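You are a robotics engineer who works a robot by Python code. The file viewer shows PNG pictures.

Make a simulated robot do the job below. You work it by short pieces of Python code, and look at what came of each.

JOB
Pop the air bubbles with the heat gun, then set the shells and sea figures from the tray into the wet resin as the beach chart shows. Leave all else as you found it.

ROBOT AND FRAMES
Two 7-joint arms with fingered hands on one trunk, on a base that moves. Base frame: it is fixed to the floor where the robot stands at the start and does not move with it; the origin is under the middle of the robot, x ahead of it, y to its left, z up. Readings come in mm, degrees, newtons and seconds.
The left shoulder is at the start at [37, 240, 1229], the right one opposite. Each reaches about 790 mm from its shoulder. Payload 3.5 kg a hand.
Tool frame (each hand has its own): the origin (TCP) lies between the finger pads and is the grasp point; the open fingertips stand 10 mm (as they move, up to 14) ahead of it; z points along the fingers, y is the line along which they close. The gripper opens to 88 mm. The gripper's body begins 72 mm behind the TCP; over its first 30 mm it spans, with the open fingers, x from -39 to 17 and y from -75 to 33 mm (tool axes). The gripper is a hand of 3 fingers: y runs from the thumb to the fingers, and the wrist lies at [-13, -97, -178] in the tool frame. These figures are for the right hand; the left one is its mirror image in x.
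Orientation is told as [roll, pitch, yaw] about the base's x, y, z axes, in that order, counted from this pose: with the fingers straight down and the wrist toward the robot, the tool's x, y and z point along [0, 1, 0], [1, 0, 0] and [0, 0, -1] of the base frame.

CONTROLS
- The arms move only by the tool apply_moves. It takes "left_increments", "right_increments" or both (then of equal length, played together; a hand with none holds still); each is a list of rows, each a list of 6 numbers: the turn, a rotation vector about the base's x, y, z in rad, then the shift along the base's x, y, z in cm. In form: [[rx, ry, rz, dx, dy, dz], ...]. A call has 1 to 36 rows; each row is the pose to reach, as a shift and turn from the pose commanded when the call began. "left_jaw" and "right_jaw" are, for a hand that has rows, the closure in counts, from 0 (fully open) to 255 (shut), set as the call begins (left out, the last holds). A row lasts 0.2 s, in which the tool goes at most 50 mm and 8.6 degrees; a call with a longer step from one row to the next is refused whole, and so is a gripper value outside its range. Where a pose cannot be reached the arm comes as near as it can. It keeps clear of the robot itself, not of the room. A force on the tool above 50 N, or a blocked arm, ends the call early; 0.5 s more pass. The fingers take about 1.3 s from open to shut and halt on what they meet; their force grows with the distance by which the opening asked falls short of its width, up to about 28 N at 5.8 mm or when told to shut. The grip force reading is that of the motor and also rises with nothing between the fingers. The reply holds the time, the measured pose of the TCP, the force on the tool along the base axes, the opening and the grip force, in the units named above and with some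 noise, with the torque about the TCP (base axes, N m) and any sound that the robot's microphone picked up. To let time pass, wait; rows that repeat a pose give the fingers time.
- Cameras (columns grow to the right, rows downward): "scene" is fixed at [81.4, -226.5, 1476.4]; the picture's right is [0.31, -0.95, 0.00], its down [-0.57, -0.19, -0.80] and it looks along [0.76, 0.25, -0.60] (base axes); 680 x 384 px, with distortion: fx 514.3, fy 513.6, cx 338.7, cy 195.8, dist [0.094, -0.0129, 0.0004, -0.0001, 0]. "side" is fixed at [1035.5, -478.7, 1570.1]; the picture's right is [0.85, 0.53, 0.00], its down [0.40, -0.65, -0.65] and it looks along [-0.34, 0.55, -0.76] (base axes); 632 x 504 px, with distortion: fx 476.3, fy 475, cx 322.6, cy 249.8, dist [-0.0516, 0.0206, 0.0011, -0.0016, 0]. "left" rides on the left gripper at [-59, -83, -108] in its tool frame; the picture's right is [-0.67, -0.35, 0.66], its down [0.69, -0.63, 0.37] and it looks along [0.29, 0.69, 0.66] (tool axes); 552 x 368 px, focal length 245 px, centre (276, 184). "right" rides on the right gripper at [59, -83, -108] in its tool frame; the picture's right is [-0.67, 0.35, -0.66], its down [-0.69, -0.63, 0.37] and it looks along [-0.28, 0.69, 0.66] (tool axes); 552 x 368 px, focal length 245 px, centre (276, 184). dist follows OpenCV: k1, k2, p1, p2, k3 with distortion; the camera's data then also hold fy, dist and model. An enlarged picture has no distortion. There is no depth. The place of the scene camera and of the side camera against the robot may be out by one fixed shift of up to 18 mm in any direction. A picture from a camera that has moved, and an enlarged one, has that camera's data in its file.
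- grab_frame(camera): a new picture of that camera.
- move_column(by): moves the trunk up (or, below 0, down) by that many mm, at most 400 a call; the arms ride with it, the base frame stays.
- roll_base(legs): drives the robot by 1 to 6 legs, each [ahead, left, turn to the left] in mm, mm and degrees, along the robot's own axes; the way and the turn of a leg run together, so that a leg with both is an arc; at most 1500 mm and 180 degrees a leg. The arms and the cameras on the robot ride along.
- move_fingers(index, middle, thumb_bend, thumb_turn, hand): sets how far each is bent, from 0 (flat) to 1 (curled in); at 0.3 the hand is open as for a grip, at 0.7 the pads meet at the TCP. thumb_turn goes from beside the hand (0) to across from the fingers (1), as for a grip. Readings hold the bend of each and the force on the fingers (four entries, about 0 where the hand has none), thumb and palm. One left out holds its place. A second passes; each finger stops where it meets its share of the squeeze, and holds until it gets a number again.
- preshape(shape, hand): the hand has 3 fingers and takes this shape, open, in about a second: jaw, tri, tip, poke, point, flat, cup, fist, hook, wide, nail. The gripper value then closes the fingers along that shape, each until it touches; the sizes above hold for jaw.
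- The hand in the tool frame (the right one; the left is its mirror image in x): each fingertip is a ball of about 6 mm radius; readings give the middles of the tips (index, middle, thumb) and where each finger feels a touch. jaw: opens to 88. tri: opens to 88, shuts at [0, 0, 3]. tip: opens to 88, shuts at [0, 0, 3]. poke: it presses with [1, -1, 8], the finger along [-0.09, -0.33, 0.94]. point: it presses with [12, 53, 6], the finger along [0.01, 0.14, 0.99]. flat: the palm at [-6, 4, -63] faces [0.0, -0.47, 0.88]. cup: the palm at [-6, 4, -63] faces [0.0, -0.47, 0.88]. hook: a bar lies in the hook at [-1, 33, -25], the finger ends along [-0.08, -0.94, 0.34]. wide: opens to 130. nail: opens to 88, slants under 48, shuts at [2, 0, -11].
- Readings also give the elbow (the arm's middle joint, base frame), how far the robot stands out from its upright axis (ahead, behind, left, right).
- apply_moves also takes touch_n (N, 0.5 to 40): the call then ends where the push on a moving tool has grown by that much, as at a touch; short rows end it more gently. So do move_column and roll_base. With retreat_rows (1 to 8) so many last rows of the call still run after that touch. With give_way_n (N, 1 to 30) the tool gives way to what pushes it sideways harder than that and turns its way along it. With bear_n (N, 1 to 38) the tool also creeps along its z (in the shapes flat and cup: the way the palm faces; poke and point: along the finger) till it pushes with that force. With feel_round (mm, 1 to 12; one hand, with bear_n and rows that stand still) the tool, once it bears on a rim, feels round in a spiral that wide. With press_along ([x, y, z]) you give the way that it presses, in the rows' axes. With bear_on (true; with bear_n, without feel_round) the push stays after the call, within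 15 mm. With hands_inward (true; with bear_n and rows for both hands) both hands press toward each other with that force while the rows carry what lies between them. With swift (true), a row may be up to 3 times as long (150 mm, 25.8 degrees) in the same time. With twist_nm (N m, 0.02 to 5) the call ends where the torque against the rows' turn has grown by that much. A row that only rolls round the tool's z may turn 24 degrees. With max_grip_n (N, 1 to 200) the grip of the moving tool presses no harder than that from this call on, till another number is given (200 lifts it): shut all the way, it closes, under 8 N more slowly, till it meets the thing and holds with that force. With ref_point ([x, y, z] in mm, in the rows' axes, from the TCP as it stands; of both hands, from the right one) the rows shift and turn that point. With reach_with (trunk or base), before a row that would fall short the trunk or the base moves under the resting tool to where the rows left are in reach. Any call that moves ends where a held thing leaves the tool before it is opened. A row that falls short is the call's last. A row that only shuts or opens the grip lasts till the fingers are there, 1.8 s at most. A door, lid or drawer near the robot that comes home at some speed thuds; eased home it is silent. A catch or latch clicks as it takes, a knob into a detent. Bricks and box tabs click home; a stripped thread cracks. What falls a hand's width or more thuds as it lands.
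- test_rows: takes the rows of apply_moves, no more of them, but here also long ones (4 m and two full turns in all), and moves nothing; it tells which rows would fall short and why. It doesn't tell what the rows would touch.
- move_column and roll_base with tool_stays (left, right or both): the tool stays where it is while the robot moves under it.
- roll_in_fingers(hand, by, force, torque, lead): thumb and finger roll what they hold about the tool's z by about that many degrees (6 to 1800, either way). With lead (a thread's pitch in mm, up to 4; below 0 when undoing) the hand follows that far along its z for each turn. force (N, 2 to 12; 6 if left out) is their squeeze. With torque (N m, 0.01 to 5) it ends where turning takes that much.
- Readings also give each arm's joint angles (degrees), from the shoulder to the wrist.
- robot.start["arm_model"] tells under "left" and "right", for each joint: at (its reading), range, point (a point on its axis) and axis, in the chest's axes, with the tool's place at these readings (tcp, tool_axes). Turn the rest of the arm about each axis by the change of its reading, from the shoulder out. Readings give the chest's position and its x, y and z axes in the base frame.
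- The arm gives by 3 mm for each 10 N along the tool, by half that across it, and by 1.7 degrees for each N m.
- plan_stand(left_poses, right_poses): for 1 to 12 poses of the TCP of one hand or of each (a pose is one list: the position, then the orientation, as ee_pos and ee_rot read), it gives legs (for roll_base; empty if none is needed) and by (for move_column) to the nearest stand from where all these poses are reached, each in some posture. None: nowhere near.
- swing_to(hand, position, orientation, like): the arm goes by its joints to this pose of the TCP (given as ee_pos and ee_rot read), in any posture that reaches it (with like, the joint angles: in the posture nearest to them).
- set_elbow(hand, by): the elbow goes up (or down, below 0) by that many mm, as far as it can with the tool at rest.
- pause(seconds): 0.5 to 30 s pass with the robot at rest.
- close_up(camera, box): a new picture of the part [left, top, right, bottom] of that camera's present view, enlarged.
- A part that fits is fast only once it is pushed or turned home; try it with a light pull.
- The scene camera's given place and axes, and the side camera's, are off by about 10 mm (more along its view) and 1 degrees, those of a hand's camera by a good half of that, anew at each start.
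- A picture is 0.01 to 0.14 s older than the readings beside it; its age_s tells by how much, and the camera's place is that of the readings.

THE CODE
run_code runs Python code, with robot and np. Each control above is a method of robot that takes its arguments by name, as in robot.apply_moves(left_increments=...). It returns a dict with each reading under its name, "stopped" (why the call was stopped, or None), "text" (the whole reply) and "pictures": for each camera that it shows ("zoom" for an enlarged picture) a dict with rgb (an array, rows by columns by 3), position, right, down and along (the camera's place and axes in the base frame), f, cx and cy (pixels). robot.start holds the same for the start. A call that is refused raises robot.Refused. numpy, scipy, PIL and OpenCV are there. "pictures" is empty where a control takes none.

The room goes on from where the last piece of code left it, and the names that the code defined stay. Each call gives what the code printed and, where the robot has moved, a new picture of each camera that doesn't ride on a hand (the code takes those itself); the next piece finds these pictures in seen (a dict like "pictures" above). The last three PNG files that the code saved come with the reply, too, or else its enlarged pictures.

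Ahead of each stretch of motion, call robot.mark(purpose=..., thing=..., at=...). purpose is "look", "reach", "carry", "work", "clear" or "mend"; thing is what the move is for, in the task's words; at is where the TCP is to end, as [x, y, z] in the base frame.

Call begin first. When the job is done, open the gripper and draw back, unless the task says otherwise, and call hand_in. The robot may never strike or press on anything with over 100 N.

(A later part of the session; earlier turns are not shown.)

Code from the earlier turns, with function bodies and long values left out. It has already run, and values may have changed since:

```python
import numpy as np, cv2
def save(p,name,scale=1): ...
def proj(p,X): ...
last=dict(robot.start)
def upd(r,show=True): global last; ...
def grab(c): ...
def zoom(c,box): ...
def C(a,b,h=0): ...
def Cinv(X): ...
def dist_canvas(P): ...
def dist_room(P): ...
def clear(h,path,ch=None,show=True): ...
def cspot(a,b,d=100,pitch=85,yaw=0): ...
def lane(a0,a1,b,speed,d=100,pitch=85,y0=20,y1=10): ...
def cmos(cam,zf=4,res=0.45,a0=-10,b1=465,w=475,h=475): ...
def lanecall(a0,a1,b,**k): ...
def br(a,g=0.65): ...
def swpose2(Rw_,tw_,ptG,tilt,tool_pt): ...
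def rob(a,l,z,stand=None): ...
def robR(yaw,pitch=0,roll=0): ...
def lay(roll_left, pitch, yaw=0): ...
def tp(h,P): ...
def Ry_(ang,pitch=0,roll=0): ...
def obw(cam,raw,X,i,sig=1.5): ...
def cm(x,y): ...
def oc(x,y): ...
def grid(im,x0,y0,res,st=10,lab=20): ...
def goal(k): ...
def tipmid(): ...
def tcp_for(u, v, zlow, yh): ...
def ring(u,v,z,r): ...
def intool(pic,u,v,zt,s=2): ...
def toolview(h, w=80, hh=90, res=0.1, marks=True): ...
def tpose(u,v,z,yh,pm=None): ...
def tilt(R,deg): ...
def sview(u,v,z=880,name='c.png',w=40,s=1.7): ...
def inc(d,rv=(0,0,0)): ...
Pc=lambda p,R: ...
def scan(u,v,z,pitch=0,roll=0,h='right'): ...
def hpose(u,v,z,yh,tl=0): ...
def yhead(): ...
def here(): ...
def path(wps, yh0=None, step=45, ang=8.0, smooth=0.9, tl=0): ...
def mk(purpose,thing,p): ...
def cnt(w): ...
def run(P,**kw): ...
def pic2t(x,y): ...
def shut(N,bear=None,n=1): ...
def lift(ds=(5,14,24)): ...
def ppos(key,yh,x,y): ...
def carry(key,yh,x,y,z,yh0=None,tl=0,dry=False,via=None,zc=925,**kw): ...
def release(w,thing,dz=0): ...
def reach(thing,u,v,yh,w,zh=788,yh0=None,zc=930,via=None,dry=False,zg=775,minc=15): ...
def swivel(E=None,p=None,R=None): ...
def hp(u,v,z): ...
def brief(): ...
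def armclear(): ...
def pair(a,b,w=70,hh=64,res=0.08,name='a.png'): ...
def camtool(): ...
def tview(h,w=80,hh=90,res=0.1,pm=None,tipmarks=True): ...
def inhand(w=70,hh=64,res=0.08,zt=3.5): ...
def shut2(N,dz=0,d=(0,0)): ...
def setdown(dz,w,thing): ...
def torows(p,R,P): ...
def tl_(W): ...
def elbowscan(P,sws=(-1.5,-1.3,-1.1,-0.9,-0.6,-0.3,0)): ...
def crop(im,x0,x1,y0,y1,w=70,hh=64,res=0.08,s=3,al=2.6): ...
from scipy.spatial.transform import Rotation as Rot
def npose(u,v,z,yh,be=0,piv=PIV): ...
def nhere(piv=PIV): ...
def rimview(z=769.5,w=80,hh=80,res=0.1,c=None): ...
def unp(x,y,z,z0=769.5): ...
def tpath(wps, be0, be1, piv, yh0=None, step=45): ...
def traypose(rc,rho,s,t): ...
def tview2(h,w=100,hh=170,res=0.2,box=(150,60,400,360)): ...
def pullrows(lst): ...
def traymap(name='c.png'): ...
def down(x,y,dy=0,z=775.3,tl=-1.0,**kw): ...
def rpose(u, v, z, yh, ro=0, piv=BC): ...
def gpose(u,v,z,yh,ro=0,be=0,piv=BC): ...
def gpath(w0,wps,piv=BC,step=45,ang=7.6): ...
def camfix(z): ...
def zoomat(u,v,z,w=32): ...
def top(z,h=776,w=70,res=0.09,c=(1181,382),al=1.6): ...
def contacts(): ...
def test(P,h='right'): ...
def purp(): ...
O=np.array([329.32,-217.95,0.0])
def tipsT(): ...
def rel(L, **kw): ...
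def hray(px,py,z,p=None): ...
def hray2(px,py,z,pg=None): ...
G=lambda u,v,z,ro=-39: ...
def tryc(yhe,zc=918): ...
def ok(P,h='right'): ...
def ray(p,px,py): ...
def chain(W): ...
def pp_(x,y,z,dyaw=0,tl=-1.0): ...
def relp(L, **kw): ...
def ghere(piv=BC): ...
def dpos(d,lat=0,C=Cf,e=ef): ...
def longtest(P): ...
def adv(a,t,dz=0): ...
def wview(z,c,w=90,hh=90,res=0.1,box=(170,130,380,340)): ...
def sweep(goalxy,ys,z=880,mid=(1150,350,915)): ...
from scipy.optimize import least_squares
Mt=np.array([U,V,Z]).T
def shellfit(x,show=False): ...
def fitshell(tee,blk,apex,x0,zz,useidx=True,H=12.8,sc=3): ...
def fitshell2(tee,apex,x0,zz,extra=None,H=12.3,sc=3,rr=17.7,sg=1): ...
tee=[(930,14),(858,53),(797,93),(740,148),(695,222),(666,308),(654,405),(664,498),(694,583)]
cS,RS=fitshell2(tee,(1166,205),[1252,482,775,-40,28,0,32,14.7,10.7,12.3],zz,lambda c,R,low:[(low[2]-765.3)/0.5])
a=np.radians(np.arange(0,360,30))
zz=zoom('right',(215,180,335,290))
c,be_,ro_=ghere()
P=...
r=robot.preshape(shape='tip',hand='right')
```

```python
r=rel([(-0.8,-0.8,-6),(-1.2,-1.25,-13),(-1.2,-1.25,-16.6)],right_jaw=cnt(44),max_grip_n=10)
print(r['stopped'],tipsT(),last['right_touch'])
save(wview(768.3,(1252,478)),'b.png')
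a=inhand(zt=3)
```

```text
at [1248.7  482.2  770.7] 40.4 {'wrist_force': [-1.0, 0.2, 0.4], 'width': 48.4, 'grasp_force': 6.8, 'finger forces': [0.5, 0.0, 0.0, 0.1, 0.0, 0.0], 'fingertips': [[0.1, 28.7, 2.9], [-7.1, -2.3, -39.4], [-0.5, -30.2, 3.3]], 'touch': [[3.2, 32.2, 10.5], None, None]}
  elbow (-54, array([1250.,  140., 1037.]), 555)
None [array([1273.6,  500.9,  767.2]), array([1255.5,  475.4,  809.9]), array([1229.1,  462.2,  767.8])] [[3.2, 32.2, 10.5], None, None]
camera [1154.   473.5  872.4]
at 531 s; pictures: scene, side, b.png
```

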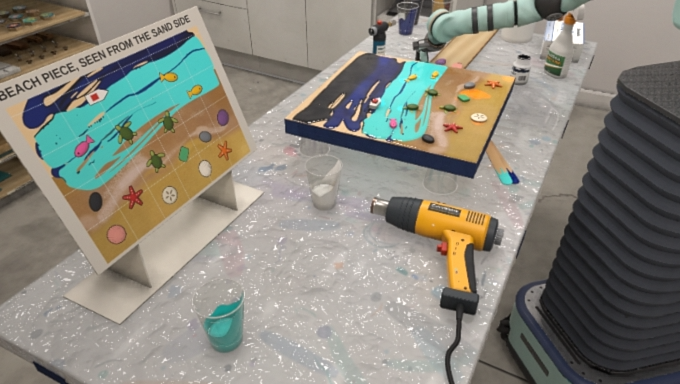

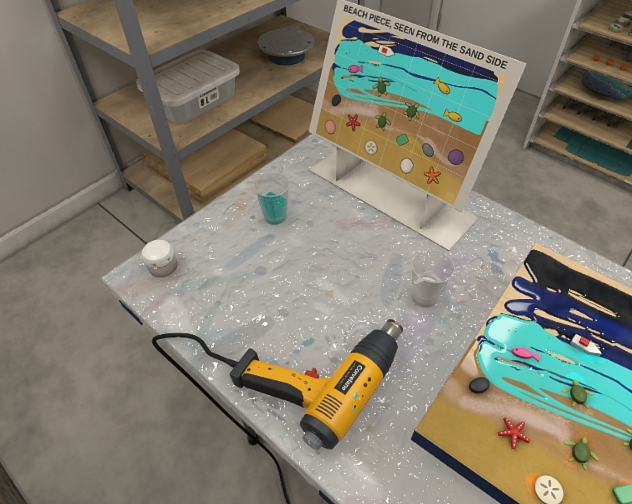

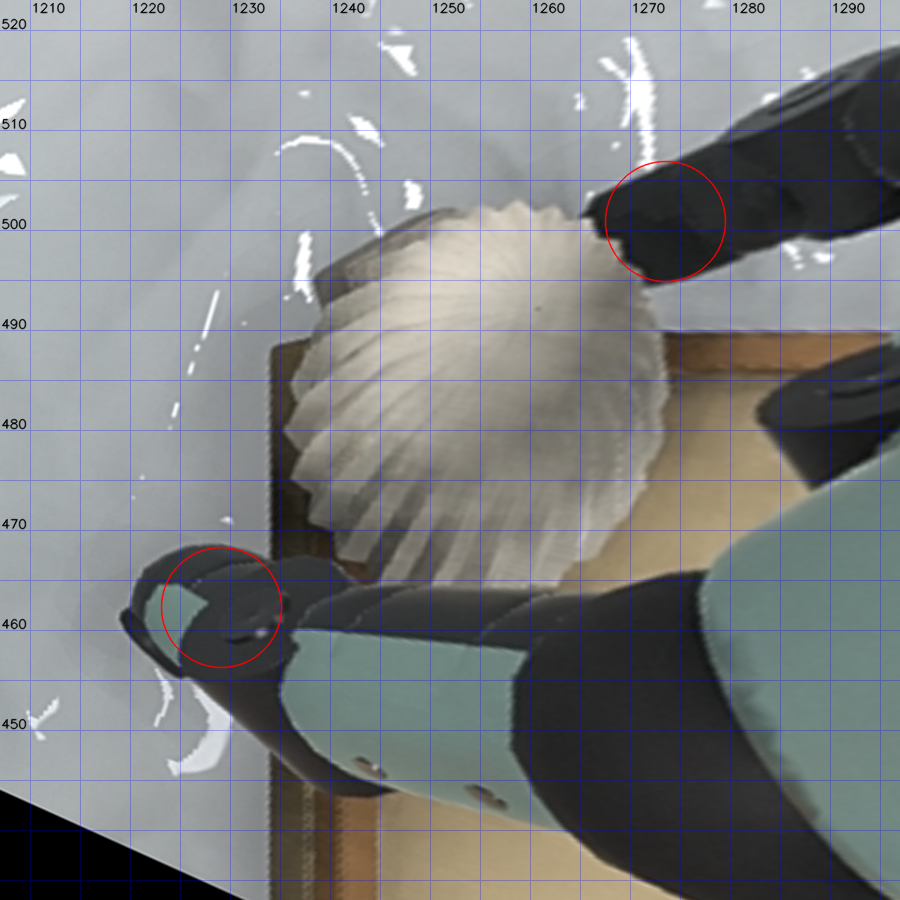

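```python
r=rel([(1.2,0.2,0.9)],max_grip_n=1.6)
print(tipsT())
r=shut(1.6,n=1)
print(r['stopped'],tipsT()); contacts()
b=inhand(zt=3); pair(a,b)
```

```text
at [1251.   483.   771.4] 40.2 {'wrist_force': [0.1, -0.5, -0.2], 'width': 43.2, 'grasp_force': 0.1, 'finger forces': [0.1, 0.0, 0.0, 0.0, 0.0, 0.0], 'fingertips': [[0.5, 28.3, 3.0], [-7.4, -3.6, -38.9], [-0.6, -29.5, 1.3]], 'touch': [[3.2, 32.2, 10.5], None, None]}
  elbow (-54, array([1249.,  144., 1037.]), 556)
[array([1275.4,  501.6,  767.7]), array([1257. ,  475.3,  810.2]), array([1232. ,  463.5,  770.6])]
t 532.8 stopped None
at [1250.9  483.2  771.4] 40.4 {'wrist_force': [-1.1, 0.6, -0.2], 'width': 30.6, 'grasp_force': 1.1, 'finger forces': [0.6, 0.0, 0.0, 0.0, 0.8, 0.0], 'fingertips': [[0.3, 18.6, 3.1], [-7.0, -3.0, -40.2], [-0.3, -24.3, 3.1]], 'touch': [[-2.4, 15.8, 2.0], None, [-3.5, -20.1, 2.1]]}
  elbow (-55, array([1253.,  142., 1036.]), 555)
None [array([1267.9,  495.5,  767.8]), array([1257.1,  476.1,  811.5]), array([1235.6,  467.2,  768.7])]
0 [-2.7 -2.8 -1.1] world -0.4 -3.9 1.1
2 [-3.2  4.2 -1. ] world 5.3 0.3 0.9
at 533 s; pictures: scene, side, a.png
```

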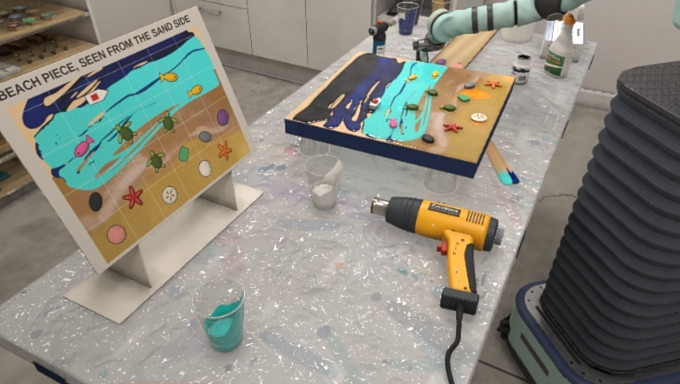

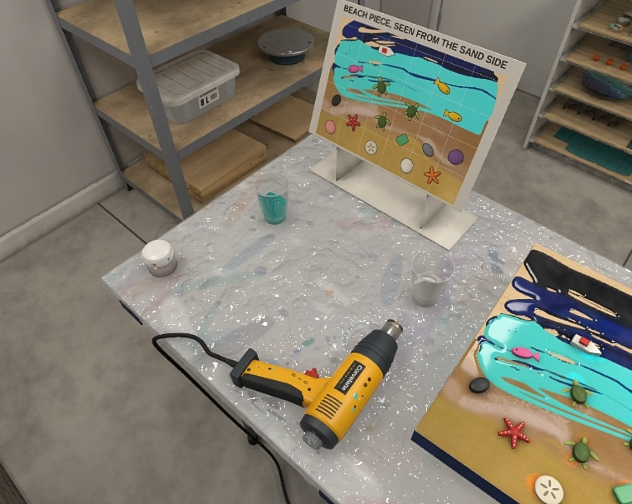

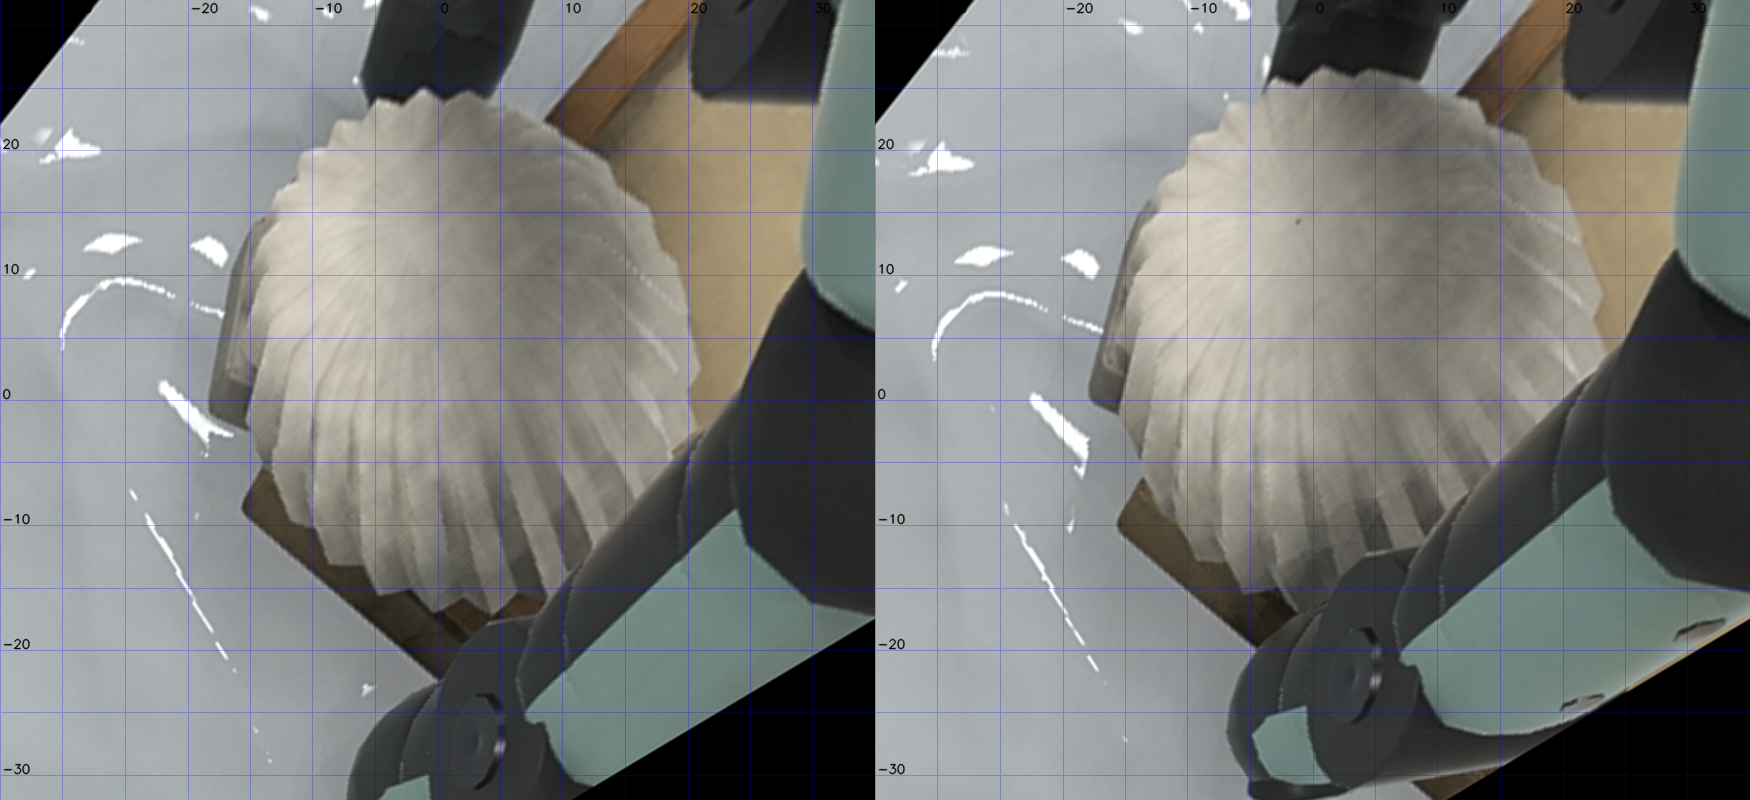

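```python
zz=zoom('right',(205,180,335,290)); save(zz,'a.png',3)
save(wview(768.3,(1252,478)),'b.png')
```

```text
camera [1154.6  474.6  871.8]
at 533 s; pictures: a.png, b.png
```

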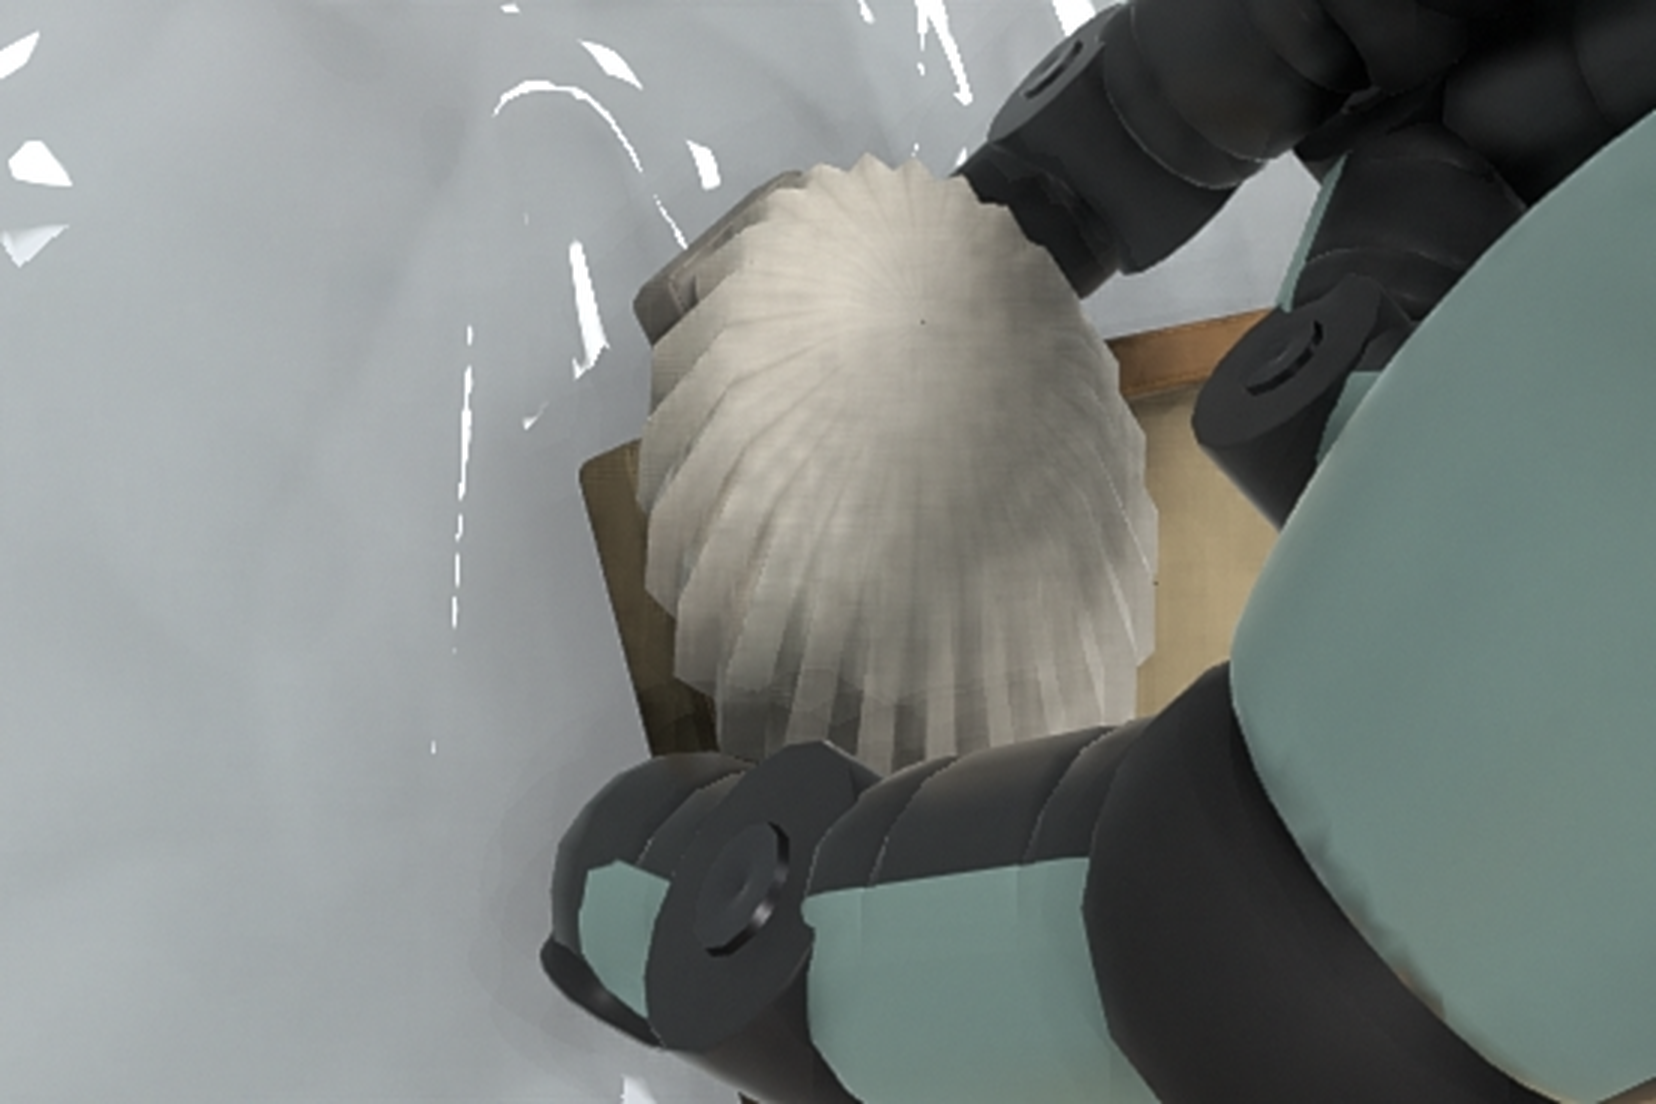

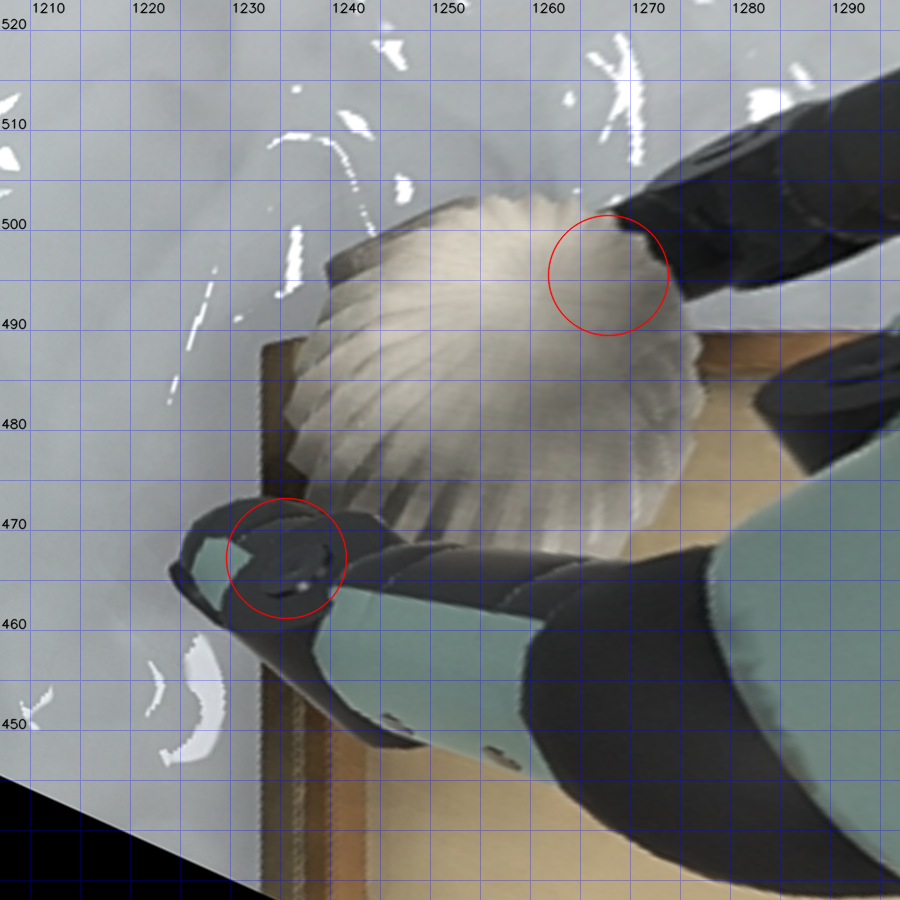

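```python
mk('mend','white shell',(1251,483,774))
r=rel([(0,0,0)],right_jaw=cnt(41),max_grip_n=10)
c,be_,ro_=ghere(); print(c,be_,tipsT())
save(wview(768.3,(1252,478)),'b.png')
```

```text
at [1251.   482.9  771.4] 40.2 {'wrist_force': [1.0, 0.1, 0.1], 'width': 40.5, 'grasp_force': 0.0, 'finger forces': [0.0, 0.1, 0.0, 0.0, 0.0, 0.0], 'fingertips': [[0.0, 26.1, 4.1], [-7.0, -3.0, -40.2], [-0.3, -28.0, 2.3]], 'touch': [[-2.4, 15.8, 2.0], None, [-3.5, -20.1, 2.1]]}
  elbow (-55, array([1251.,  142., 1038.]), 556)
[1253.5  482.9  768.3] 1.0 [array([1274. ,  499.8,  766.7]), array([1257.1,  475.9,  811.5]), array([1232.9,  464.6,  769.5])]
camera [1154.7  474.5  871.7]
at 534 s; pictures: scene, side, b.png
```

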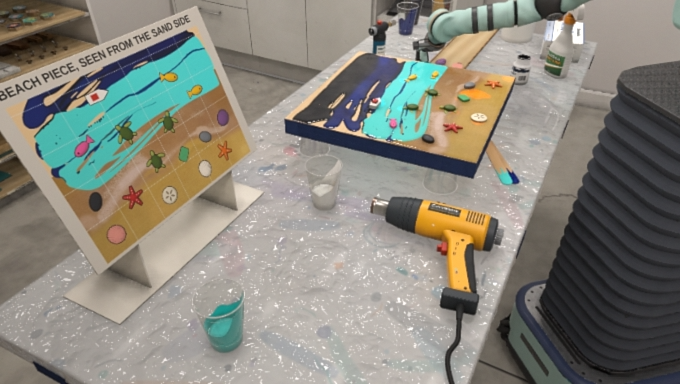

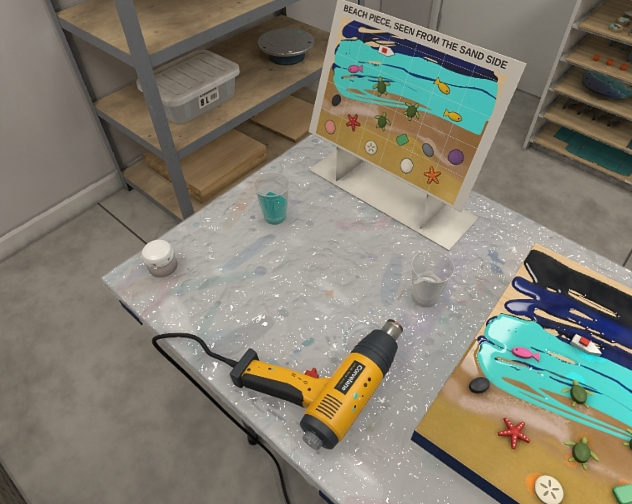

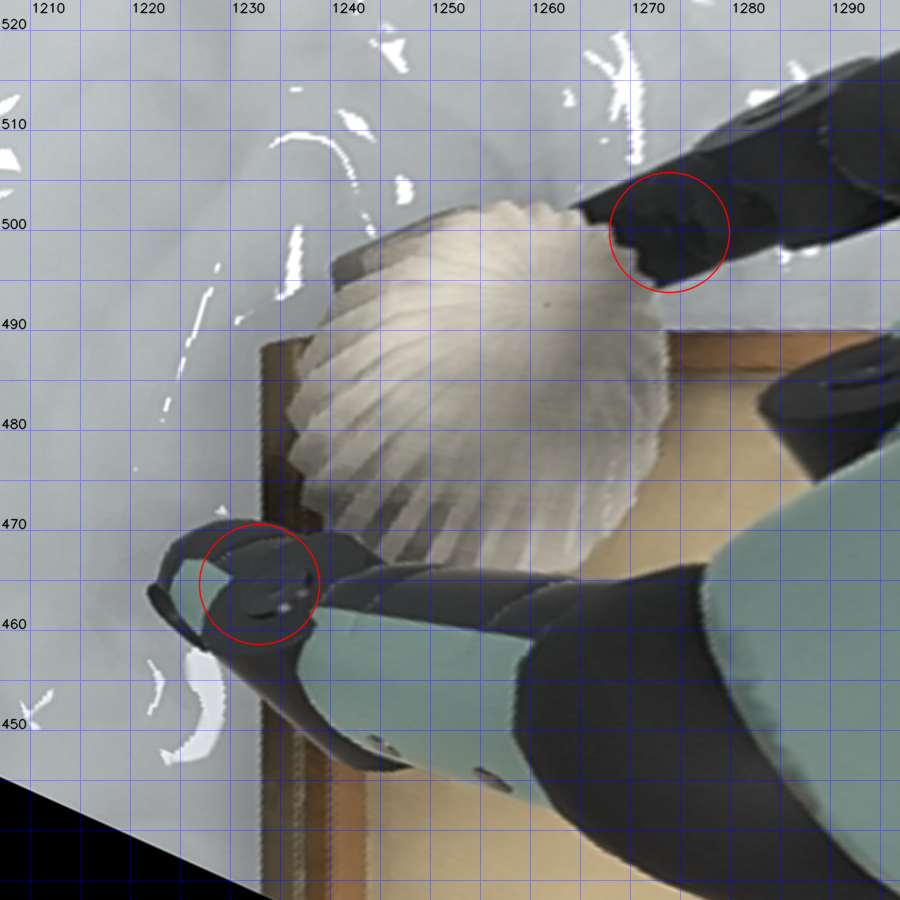

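```python
r=run([gpose(1252.9,483,770.2,35,0,-0.8)])
print(tipsT())
a=inhand(zt=3)
r=shut(1.3,n=1)
print(r['stopped'],tipsT()); contacts()
b=inhand(zt=3); pair(a,b)
```

```text
t 534.5 stopped None
at [1250.   482.2  772.5] 34.9 {'wrist_force': [0.5, 0.4, 0.5], 'width': 41.6, 'grasp_force': 0.1, 'finger forces': [0.0, 0.0, 0.0, 0.1, 0.0, 0.0], 'fingertips': [[0.2, 27.8, 4.1], [-6.7, -4.0, -39.1], [-0.3, -28.0, 2.3]], 'touch': [[-2.4, 15.8, 2.0], None, [-3.5, -20.1, 2.1]]}
  elbow (-51, array([1238.,  144., 1032.]), 558)
[array([1275.8,  498. ,  768.8]), array([1253.1,  473.8,  811.5]), array([1230.4,  465.7,  769.8])]
t 535.5 stopped None
at [1250.3  482.2  772.5] 35.1 {'wrist_force': [-0.3, 0.8, -1.0], 'width': 32.9, 'grasp_force': 1.7, 'finger forces': [1.4, 0.1, 0.1, 0.0, 0.9, 0.0], 'fingertips': [[0.2, 22.3, 2.4], [-6.8, -2.7, -40.9], [-0.2, -24.4, 3.5]], 'touch': [[-2.0, 17.5, 3.5], None, [0.5, -18.0, 2.7]]}
  elbow (-50, array([1238.,  144., 1032.]), 558)
None [array([1271.6,  495. ,  770.5]), array([1254.5,  474.5,  813.4]), array([1233.6,  467.8,  768.6])]
0 [-2.2 -4.8  1.1] world -2.7 -4.5 -1.2
2 [ 0.7  6.4 -0.8] world 4.8 4.2 0.9
at 535 s; pictures: scene, side, a.png
```

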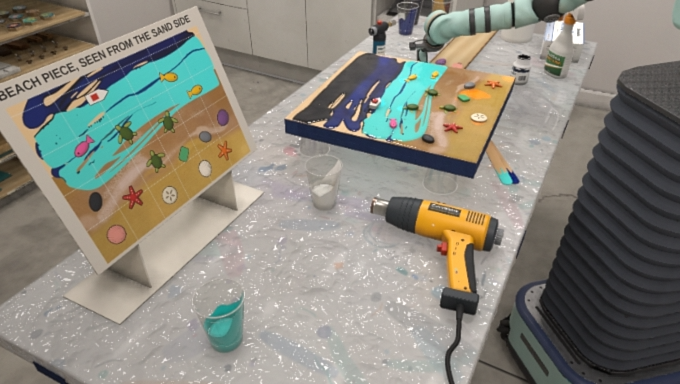

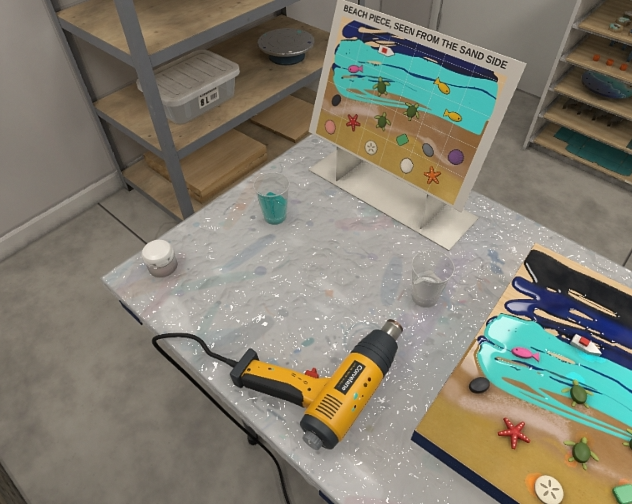

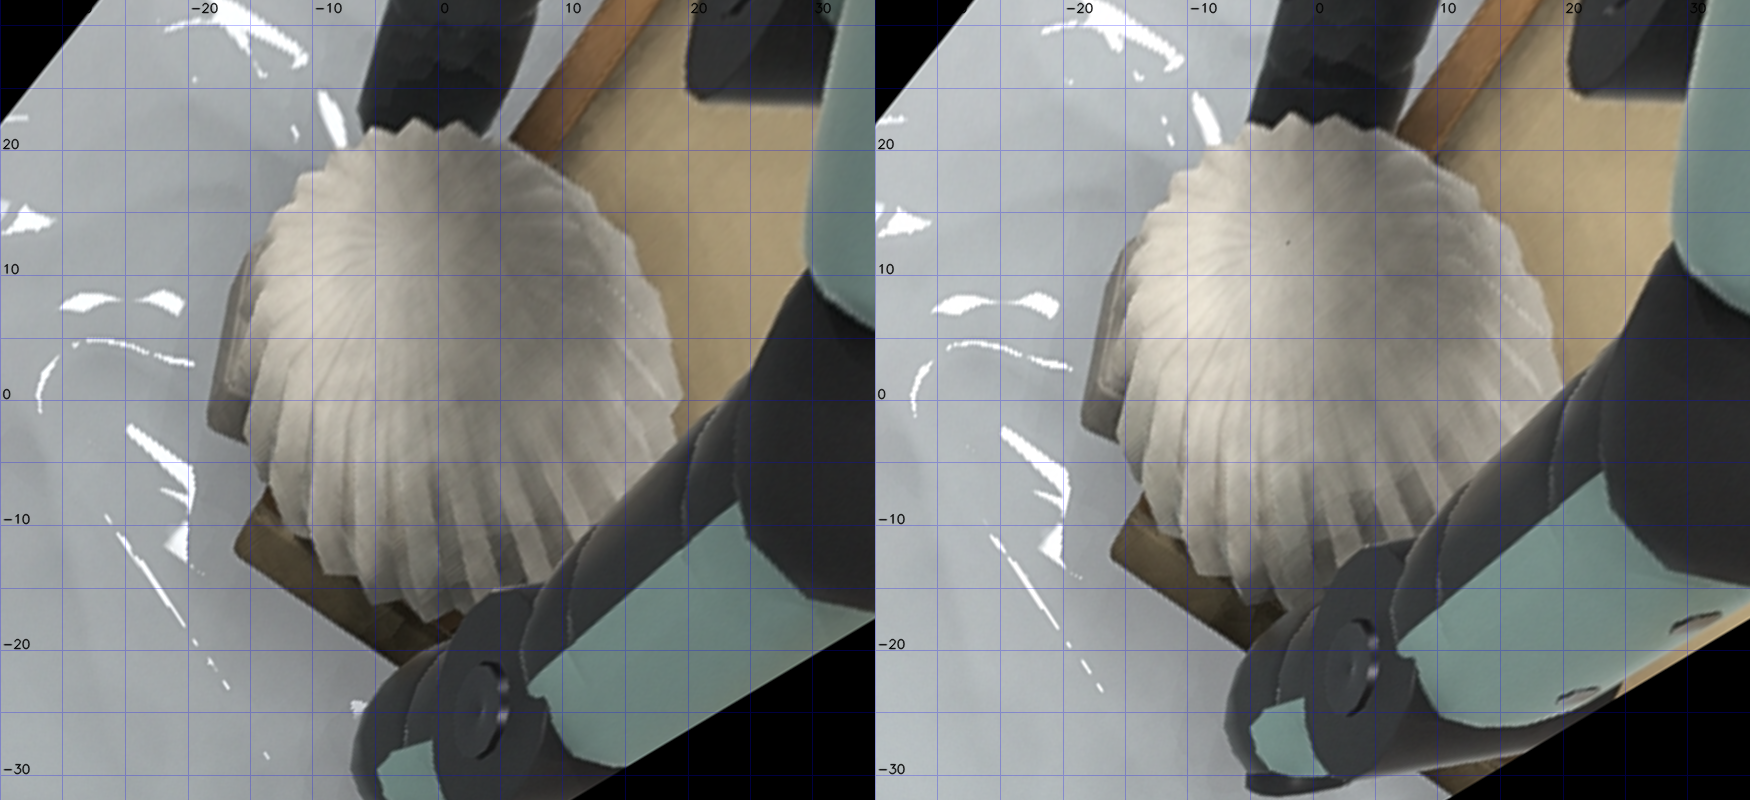

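```python
mk('carry','white shell',(968,197,880))
r=rel([(0,0,3),(0,0,10)])
print(r['stopped'],tipsT()); contacts()
c_=inhand(zt=3); pair(b,c_)
```

```text
at [1250.4  482.6  782.4] 35.1 {'wrist_force': [-0.9, -0.3, -0.3], 'width': 32.9, 'grasp_force': 1.1, 'finger forces': [0.9, 0.0, 0.1, 0.1, 0.9, 0.0], 'fingertips': [[-0.3, 20.8, 2.4], [-6.8, -2.7, -40.9], [-0.2, -24.4, 3.5]], 'touch': [[-1.1, 16.2, 3.0], None, [-0.1, -17.5, 3.6]]}
  elbow (-52, array([1244.,  145., 1036.]), 553)
None [array([1270.8,  494. ,  780.3]), array([1254.7,  474.9,  823.3]), array([1233.7,  468.2,  778.5])]
0 [-0.8 -4.6  0.6] world -3.3 -3.3 -0.7
2 [0.1 6.9 0.1] world 5.6 4.0 0.0
at 536 s; pictures: scene, side, a.png
```

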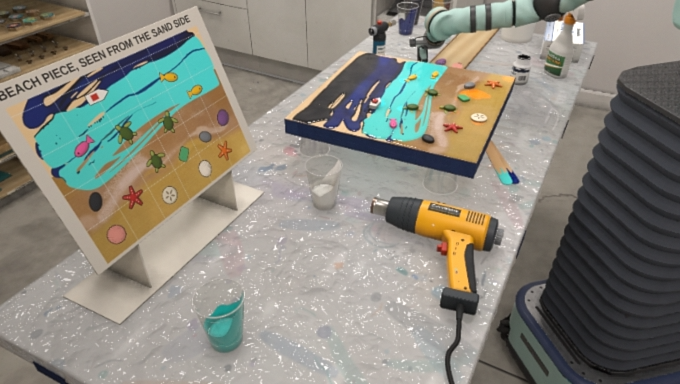

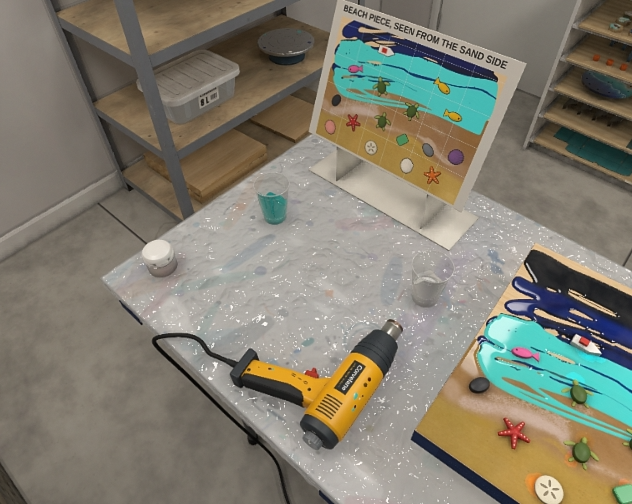

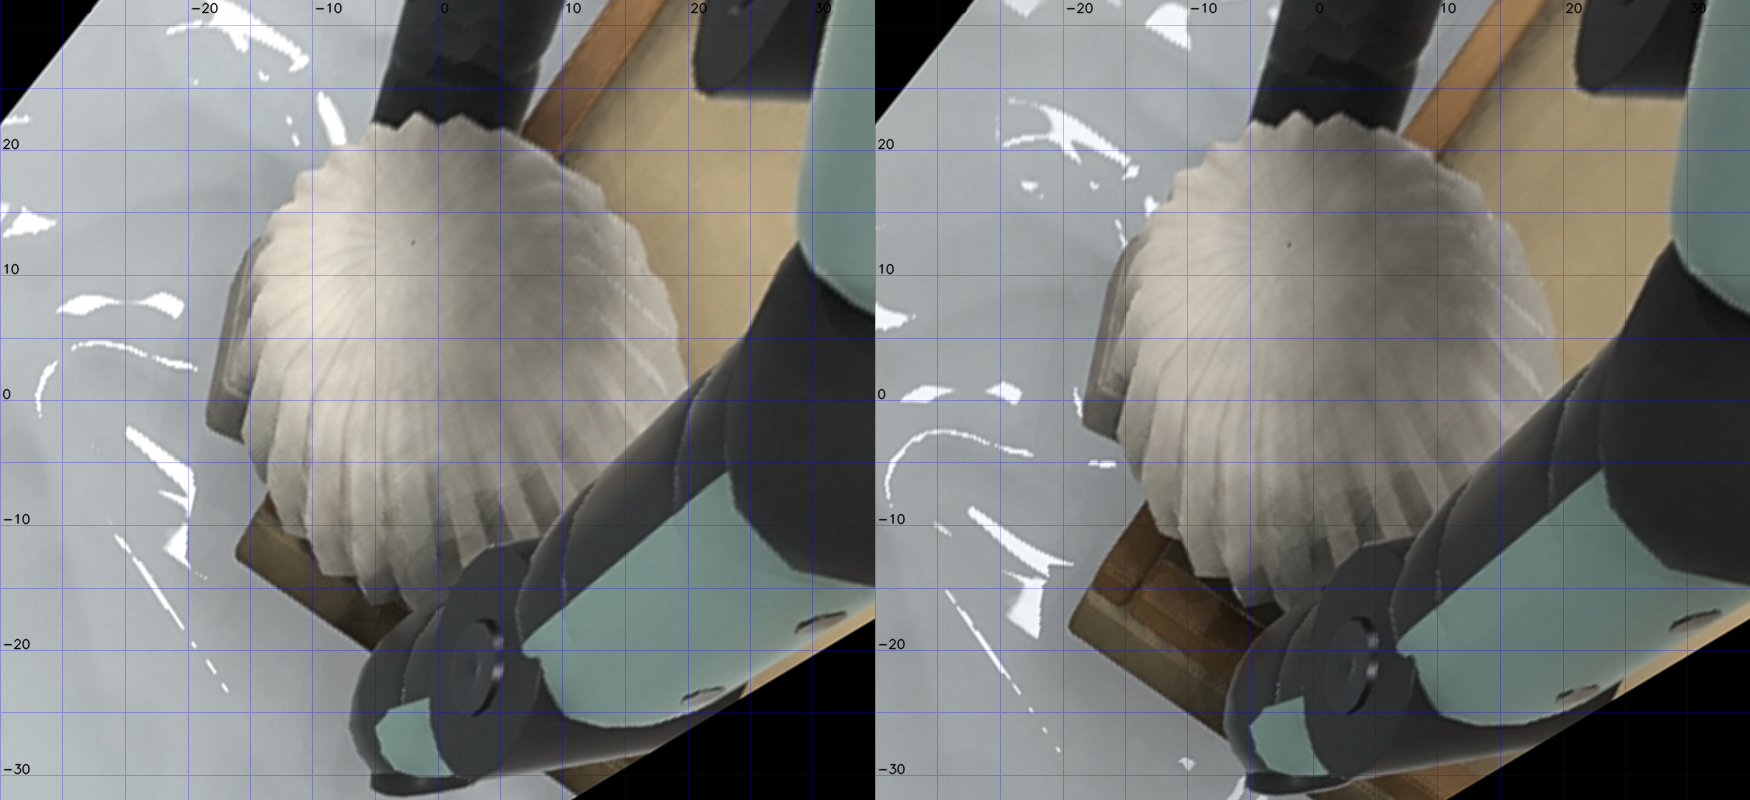

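```python
u,v,z=here(); ye=196
ue,ve=ppos('white',ye,1.0,1.0)[:2]; print(ue,ve)
W=[(u+2,v-6,825,45),(1235,440,900,80),(1150,360,925,120),(1030,250,921,168),(ue+5,ve+4,904,ye-5),(ue,ve,891,ye)]
P=path(W,ang=8.4); print(len(P)); clear('right',P)
if ok(P+[hpose(ue,ve,884,ye)]):
    r=run(P)
    print(r['stopped']); contacts(); armclear()
    d=inhand(zt=3); pair(c_,d)
    sview(968,197)
else: test(P)
```

```text
969.2906874719547 196.4739577579987
21
right {'wrist': (83, 'canvas', 0), 'flange': (81, 'canvas', 0), 'cam': (45, 'canvas', 0), 'knuckles': (64, 'canvas', 20), 'forearm(low elbow)': (56, 'sprayh1', 13), 'elbow(low)': (44, 'sprayh1', 13)}
t 541.0 stopped None
at [970.1 196.1 891.8] -163.8 {'wrist_force': [0.4, 0.4, 0.6], 'width': 33.0, 'grasp_force': 1.5, 'finger forces': [0.7, 0.0, 0.1, 0.0, 0.8, 0.0], 'fingertips': [[-0.3, 20.8, 2.4], [-6.8, -2.7, -40.9], [-0.2, -24.4, 3.5]], 'touch': [[-1.2, 17.8, 1.8], None, [0.5, -17.5, 4.5]]}
  elbow (-75, array([1324.,  135., 1091.]), 355)
None
0 [-0.9 -3.  -0.6] world 2.6 1.7 0.6
2 [0.7 6.9 1. ] world -6.4 -2.6 -1.0
at 541 s; pictures: scene, side, a.png, c.png
```

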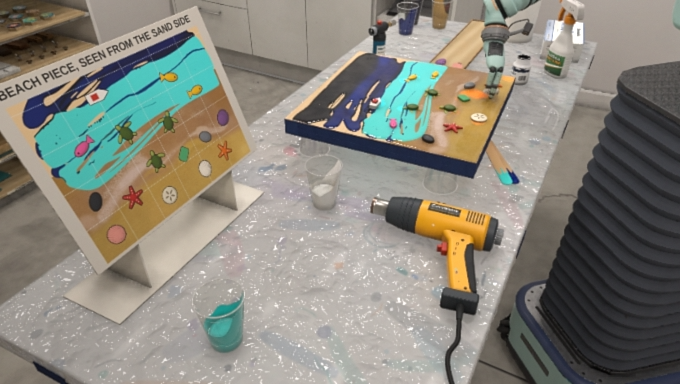

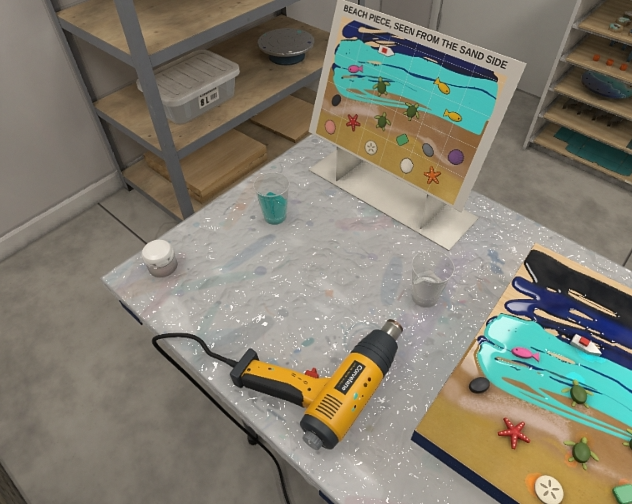

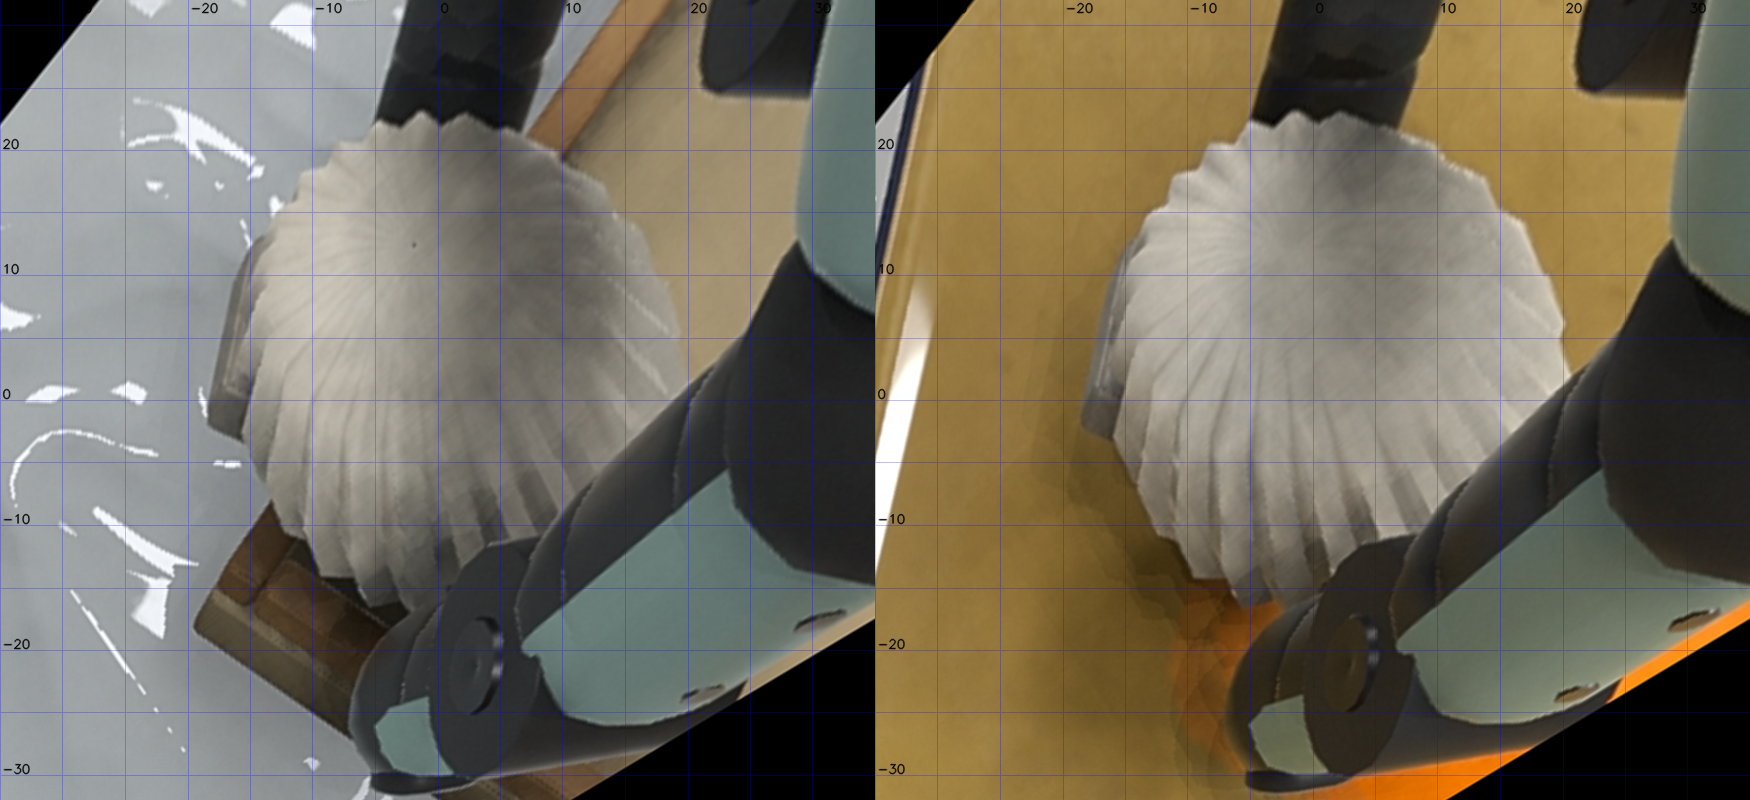

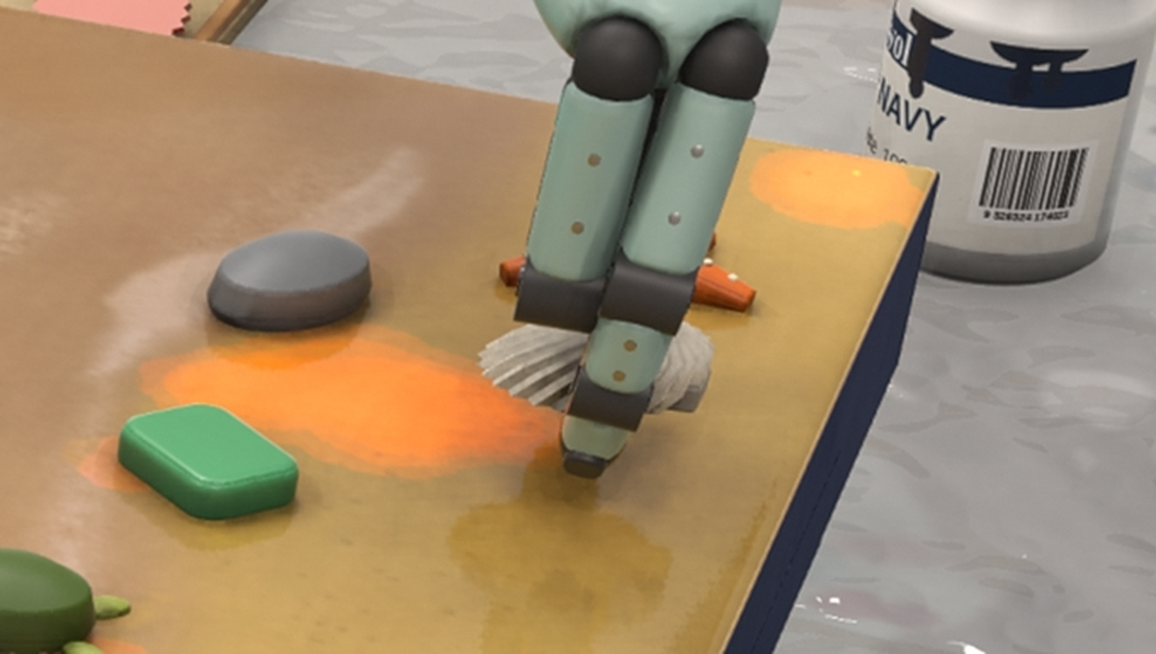

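```python
mk('carry','white shell',(969.3,196.5,885))
r=rel([(-0.5,0.3,-4),(-0.8,0.4,-6.3)])
sview(968,197,name='b.png')
if here()[2]<886.3:
    mk('clear','white shell',(969.3,196.5,885))
    r=rel([(0,0,0)],right_jaw=cnt(40))
e=inhand(zt=3); pair(d,e)
sview(968,197)
```

```text
at [968.  196.3 884.8] -163.8 {'wrist_force': [0.1, -0.4, -0.1], 'width': 33.0, 'grasp_force': 0.7, 'finger forces': [0.7, 0.1, 0.0, 0.0, 0.6, 0.1], 'fingertips': [[-0.3, 20.8, 2.4], [-6.8, -2.7, -40.9], [-0.2, -24.4, 3.5]], 'touch': [[-0.4, 16.8, 2.0], None, [0.4, -17.4, 3.8]]}
  elbow (-75, array([1323.,  136., 1086.]), 359)
at [968.  196.2 885.1] -163.8 {'wrist_force': [-0.9, 0.3, -0.8], 'width': 39.5, 'grasp_force': 0.0, 'finger forces': [0.0, 0.1, 0.0, 0.0, 0.1, 0.0], 'fingertips': [[-0.6, 24.9, 3.1], [-6.8, -3.3, -40.2], [-0.2, -26.2, 3.3]], 'touch': [[-0.4, 16.8, 2.0], None, [0.4, -17.4, 3.8]]}
  elbow (-75, array([1323.,  136., 1086.]), 359)
at 543 s; pictures: scene, side, b.png, a.png, c.png
```

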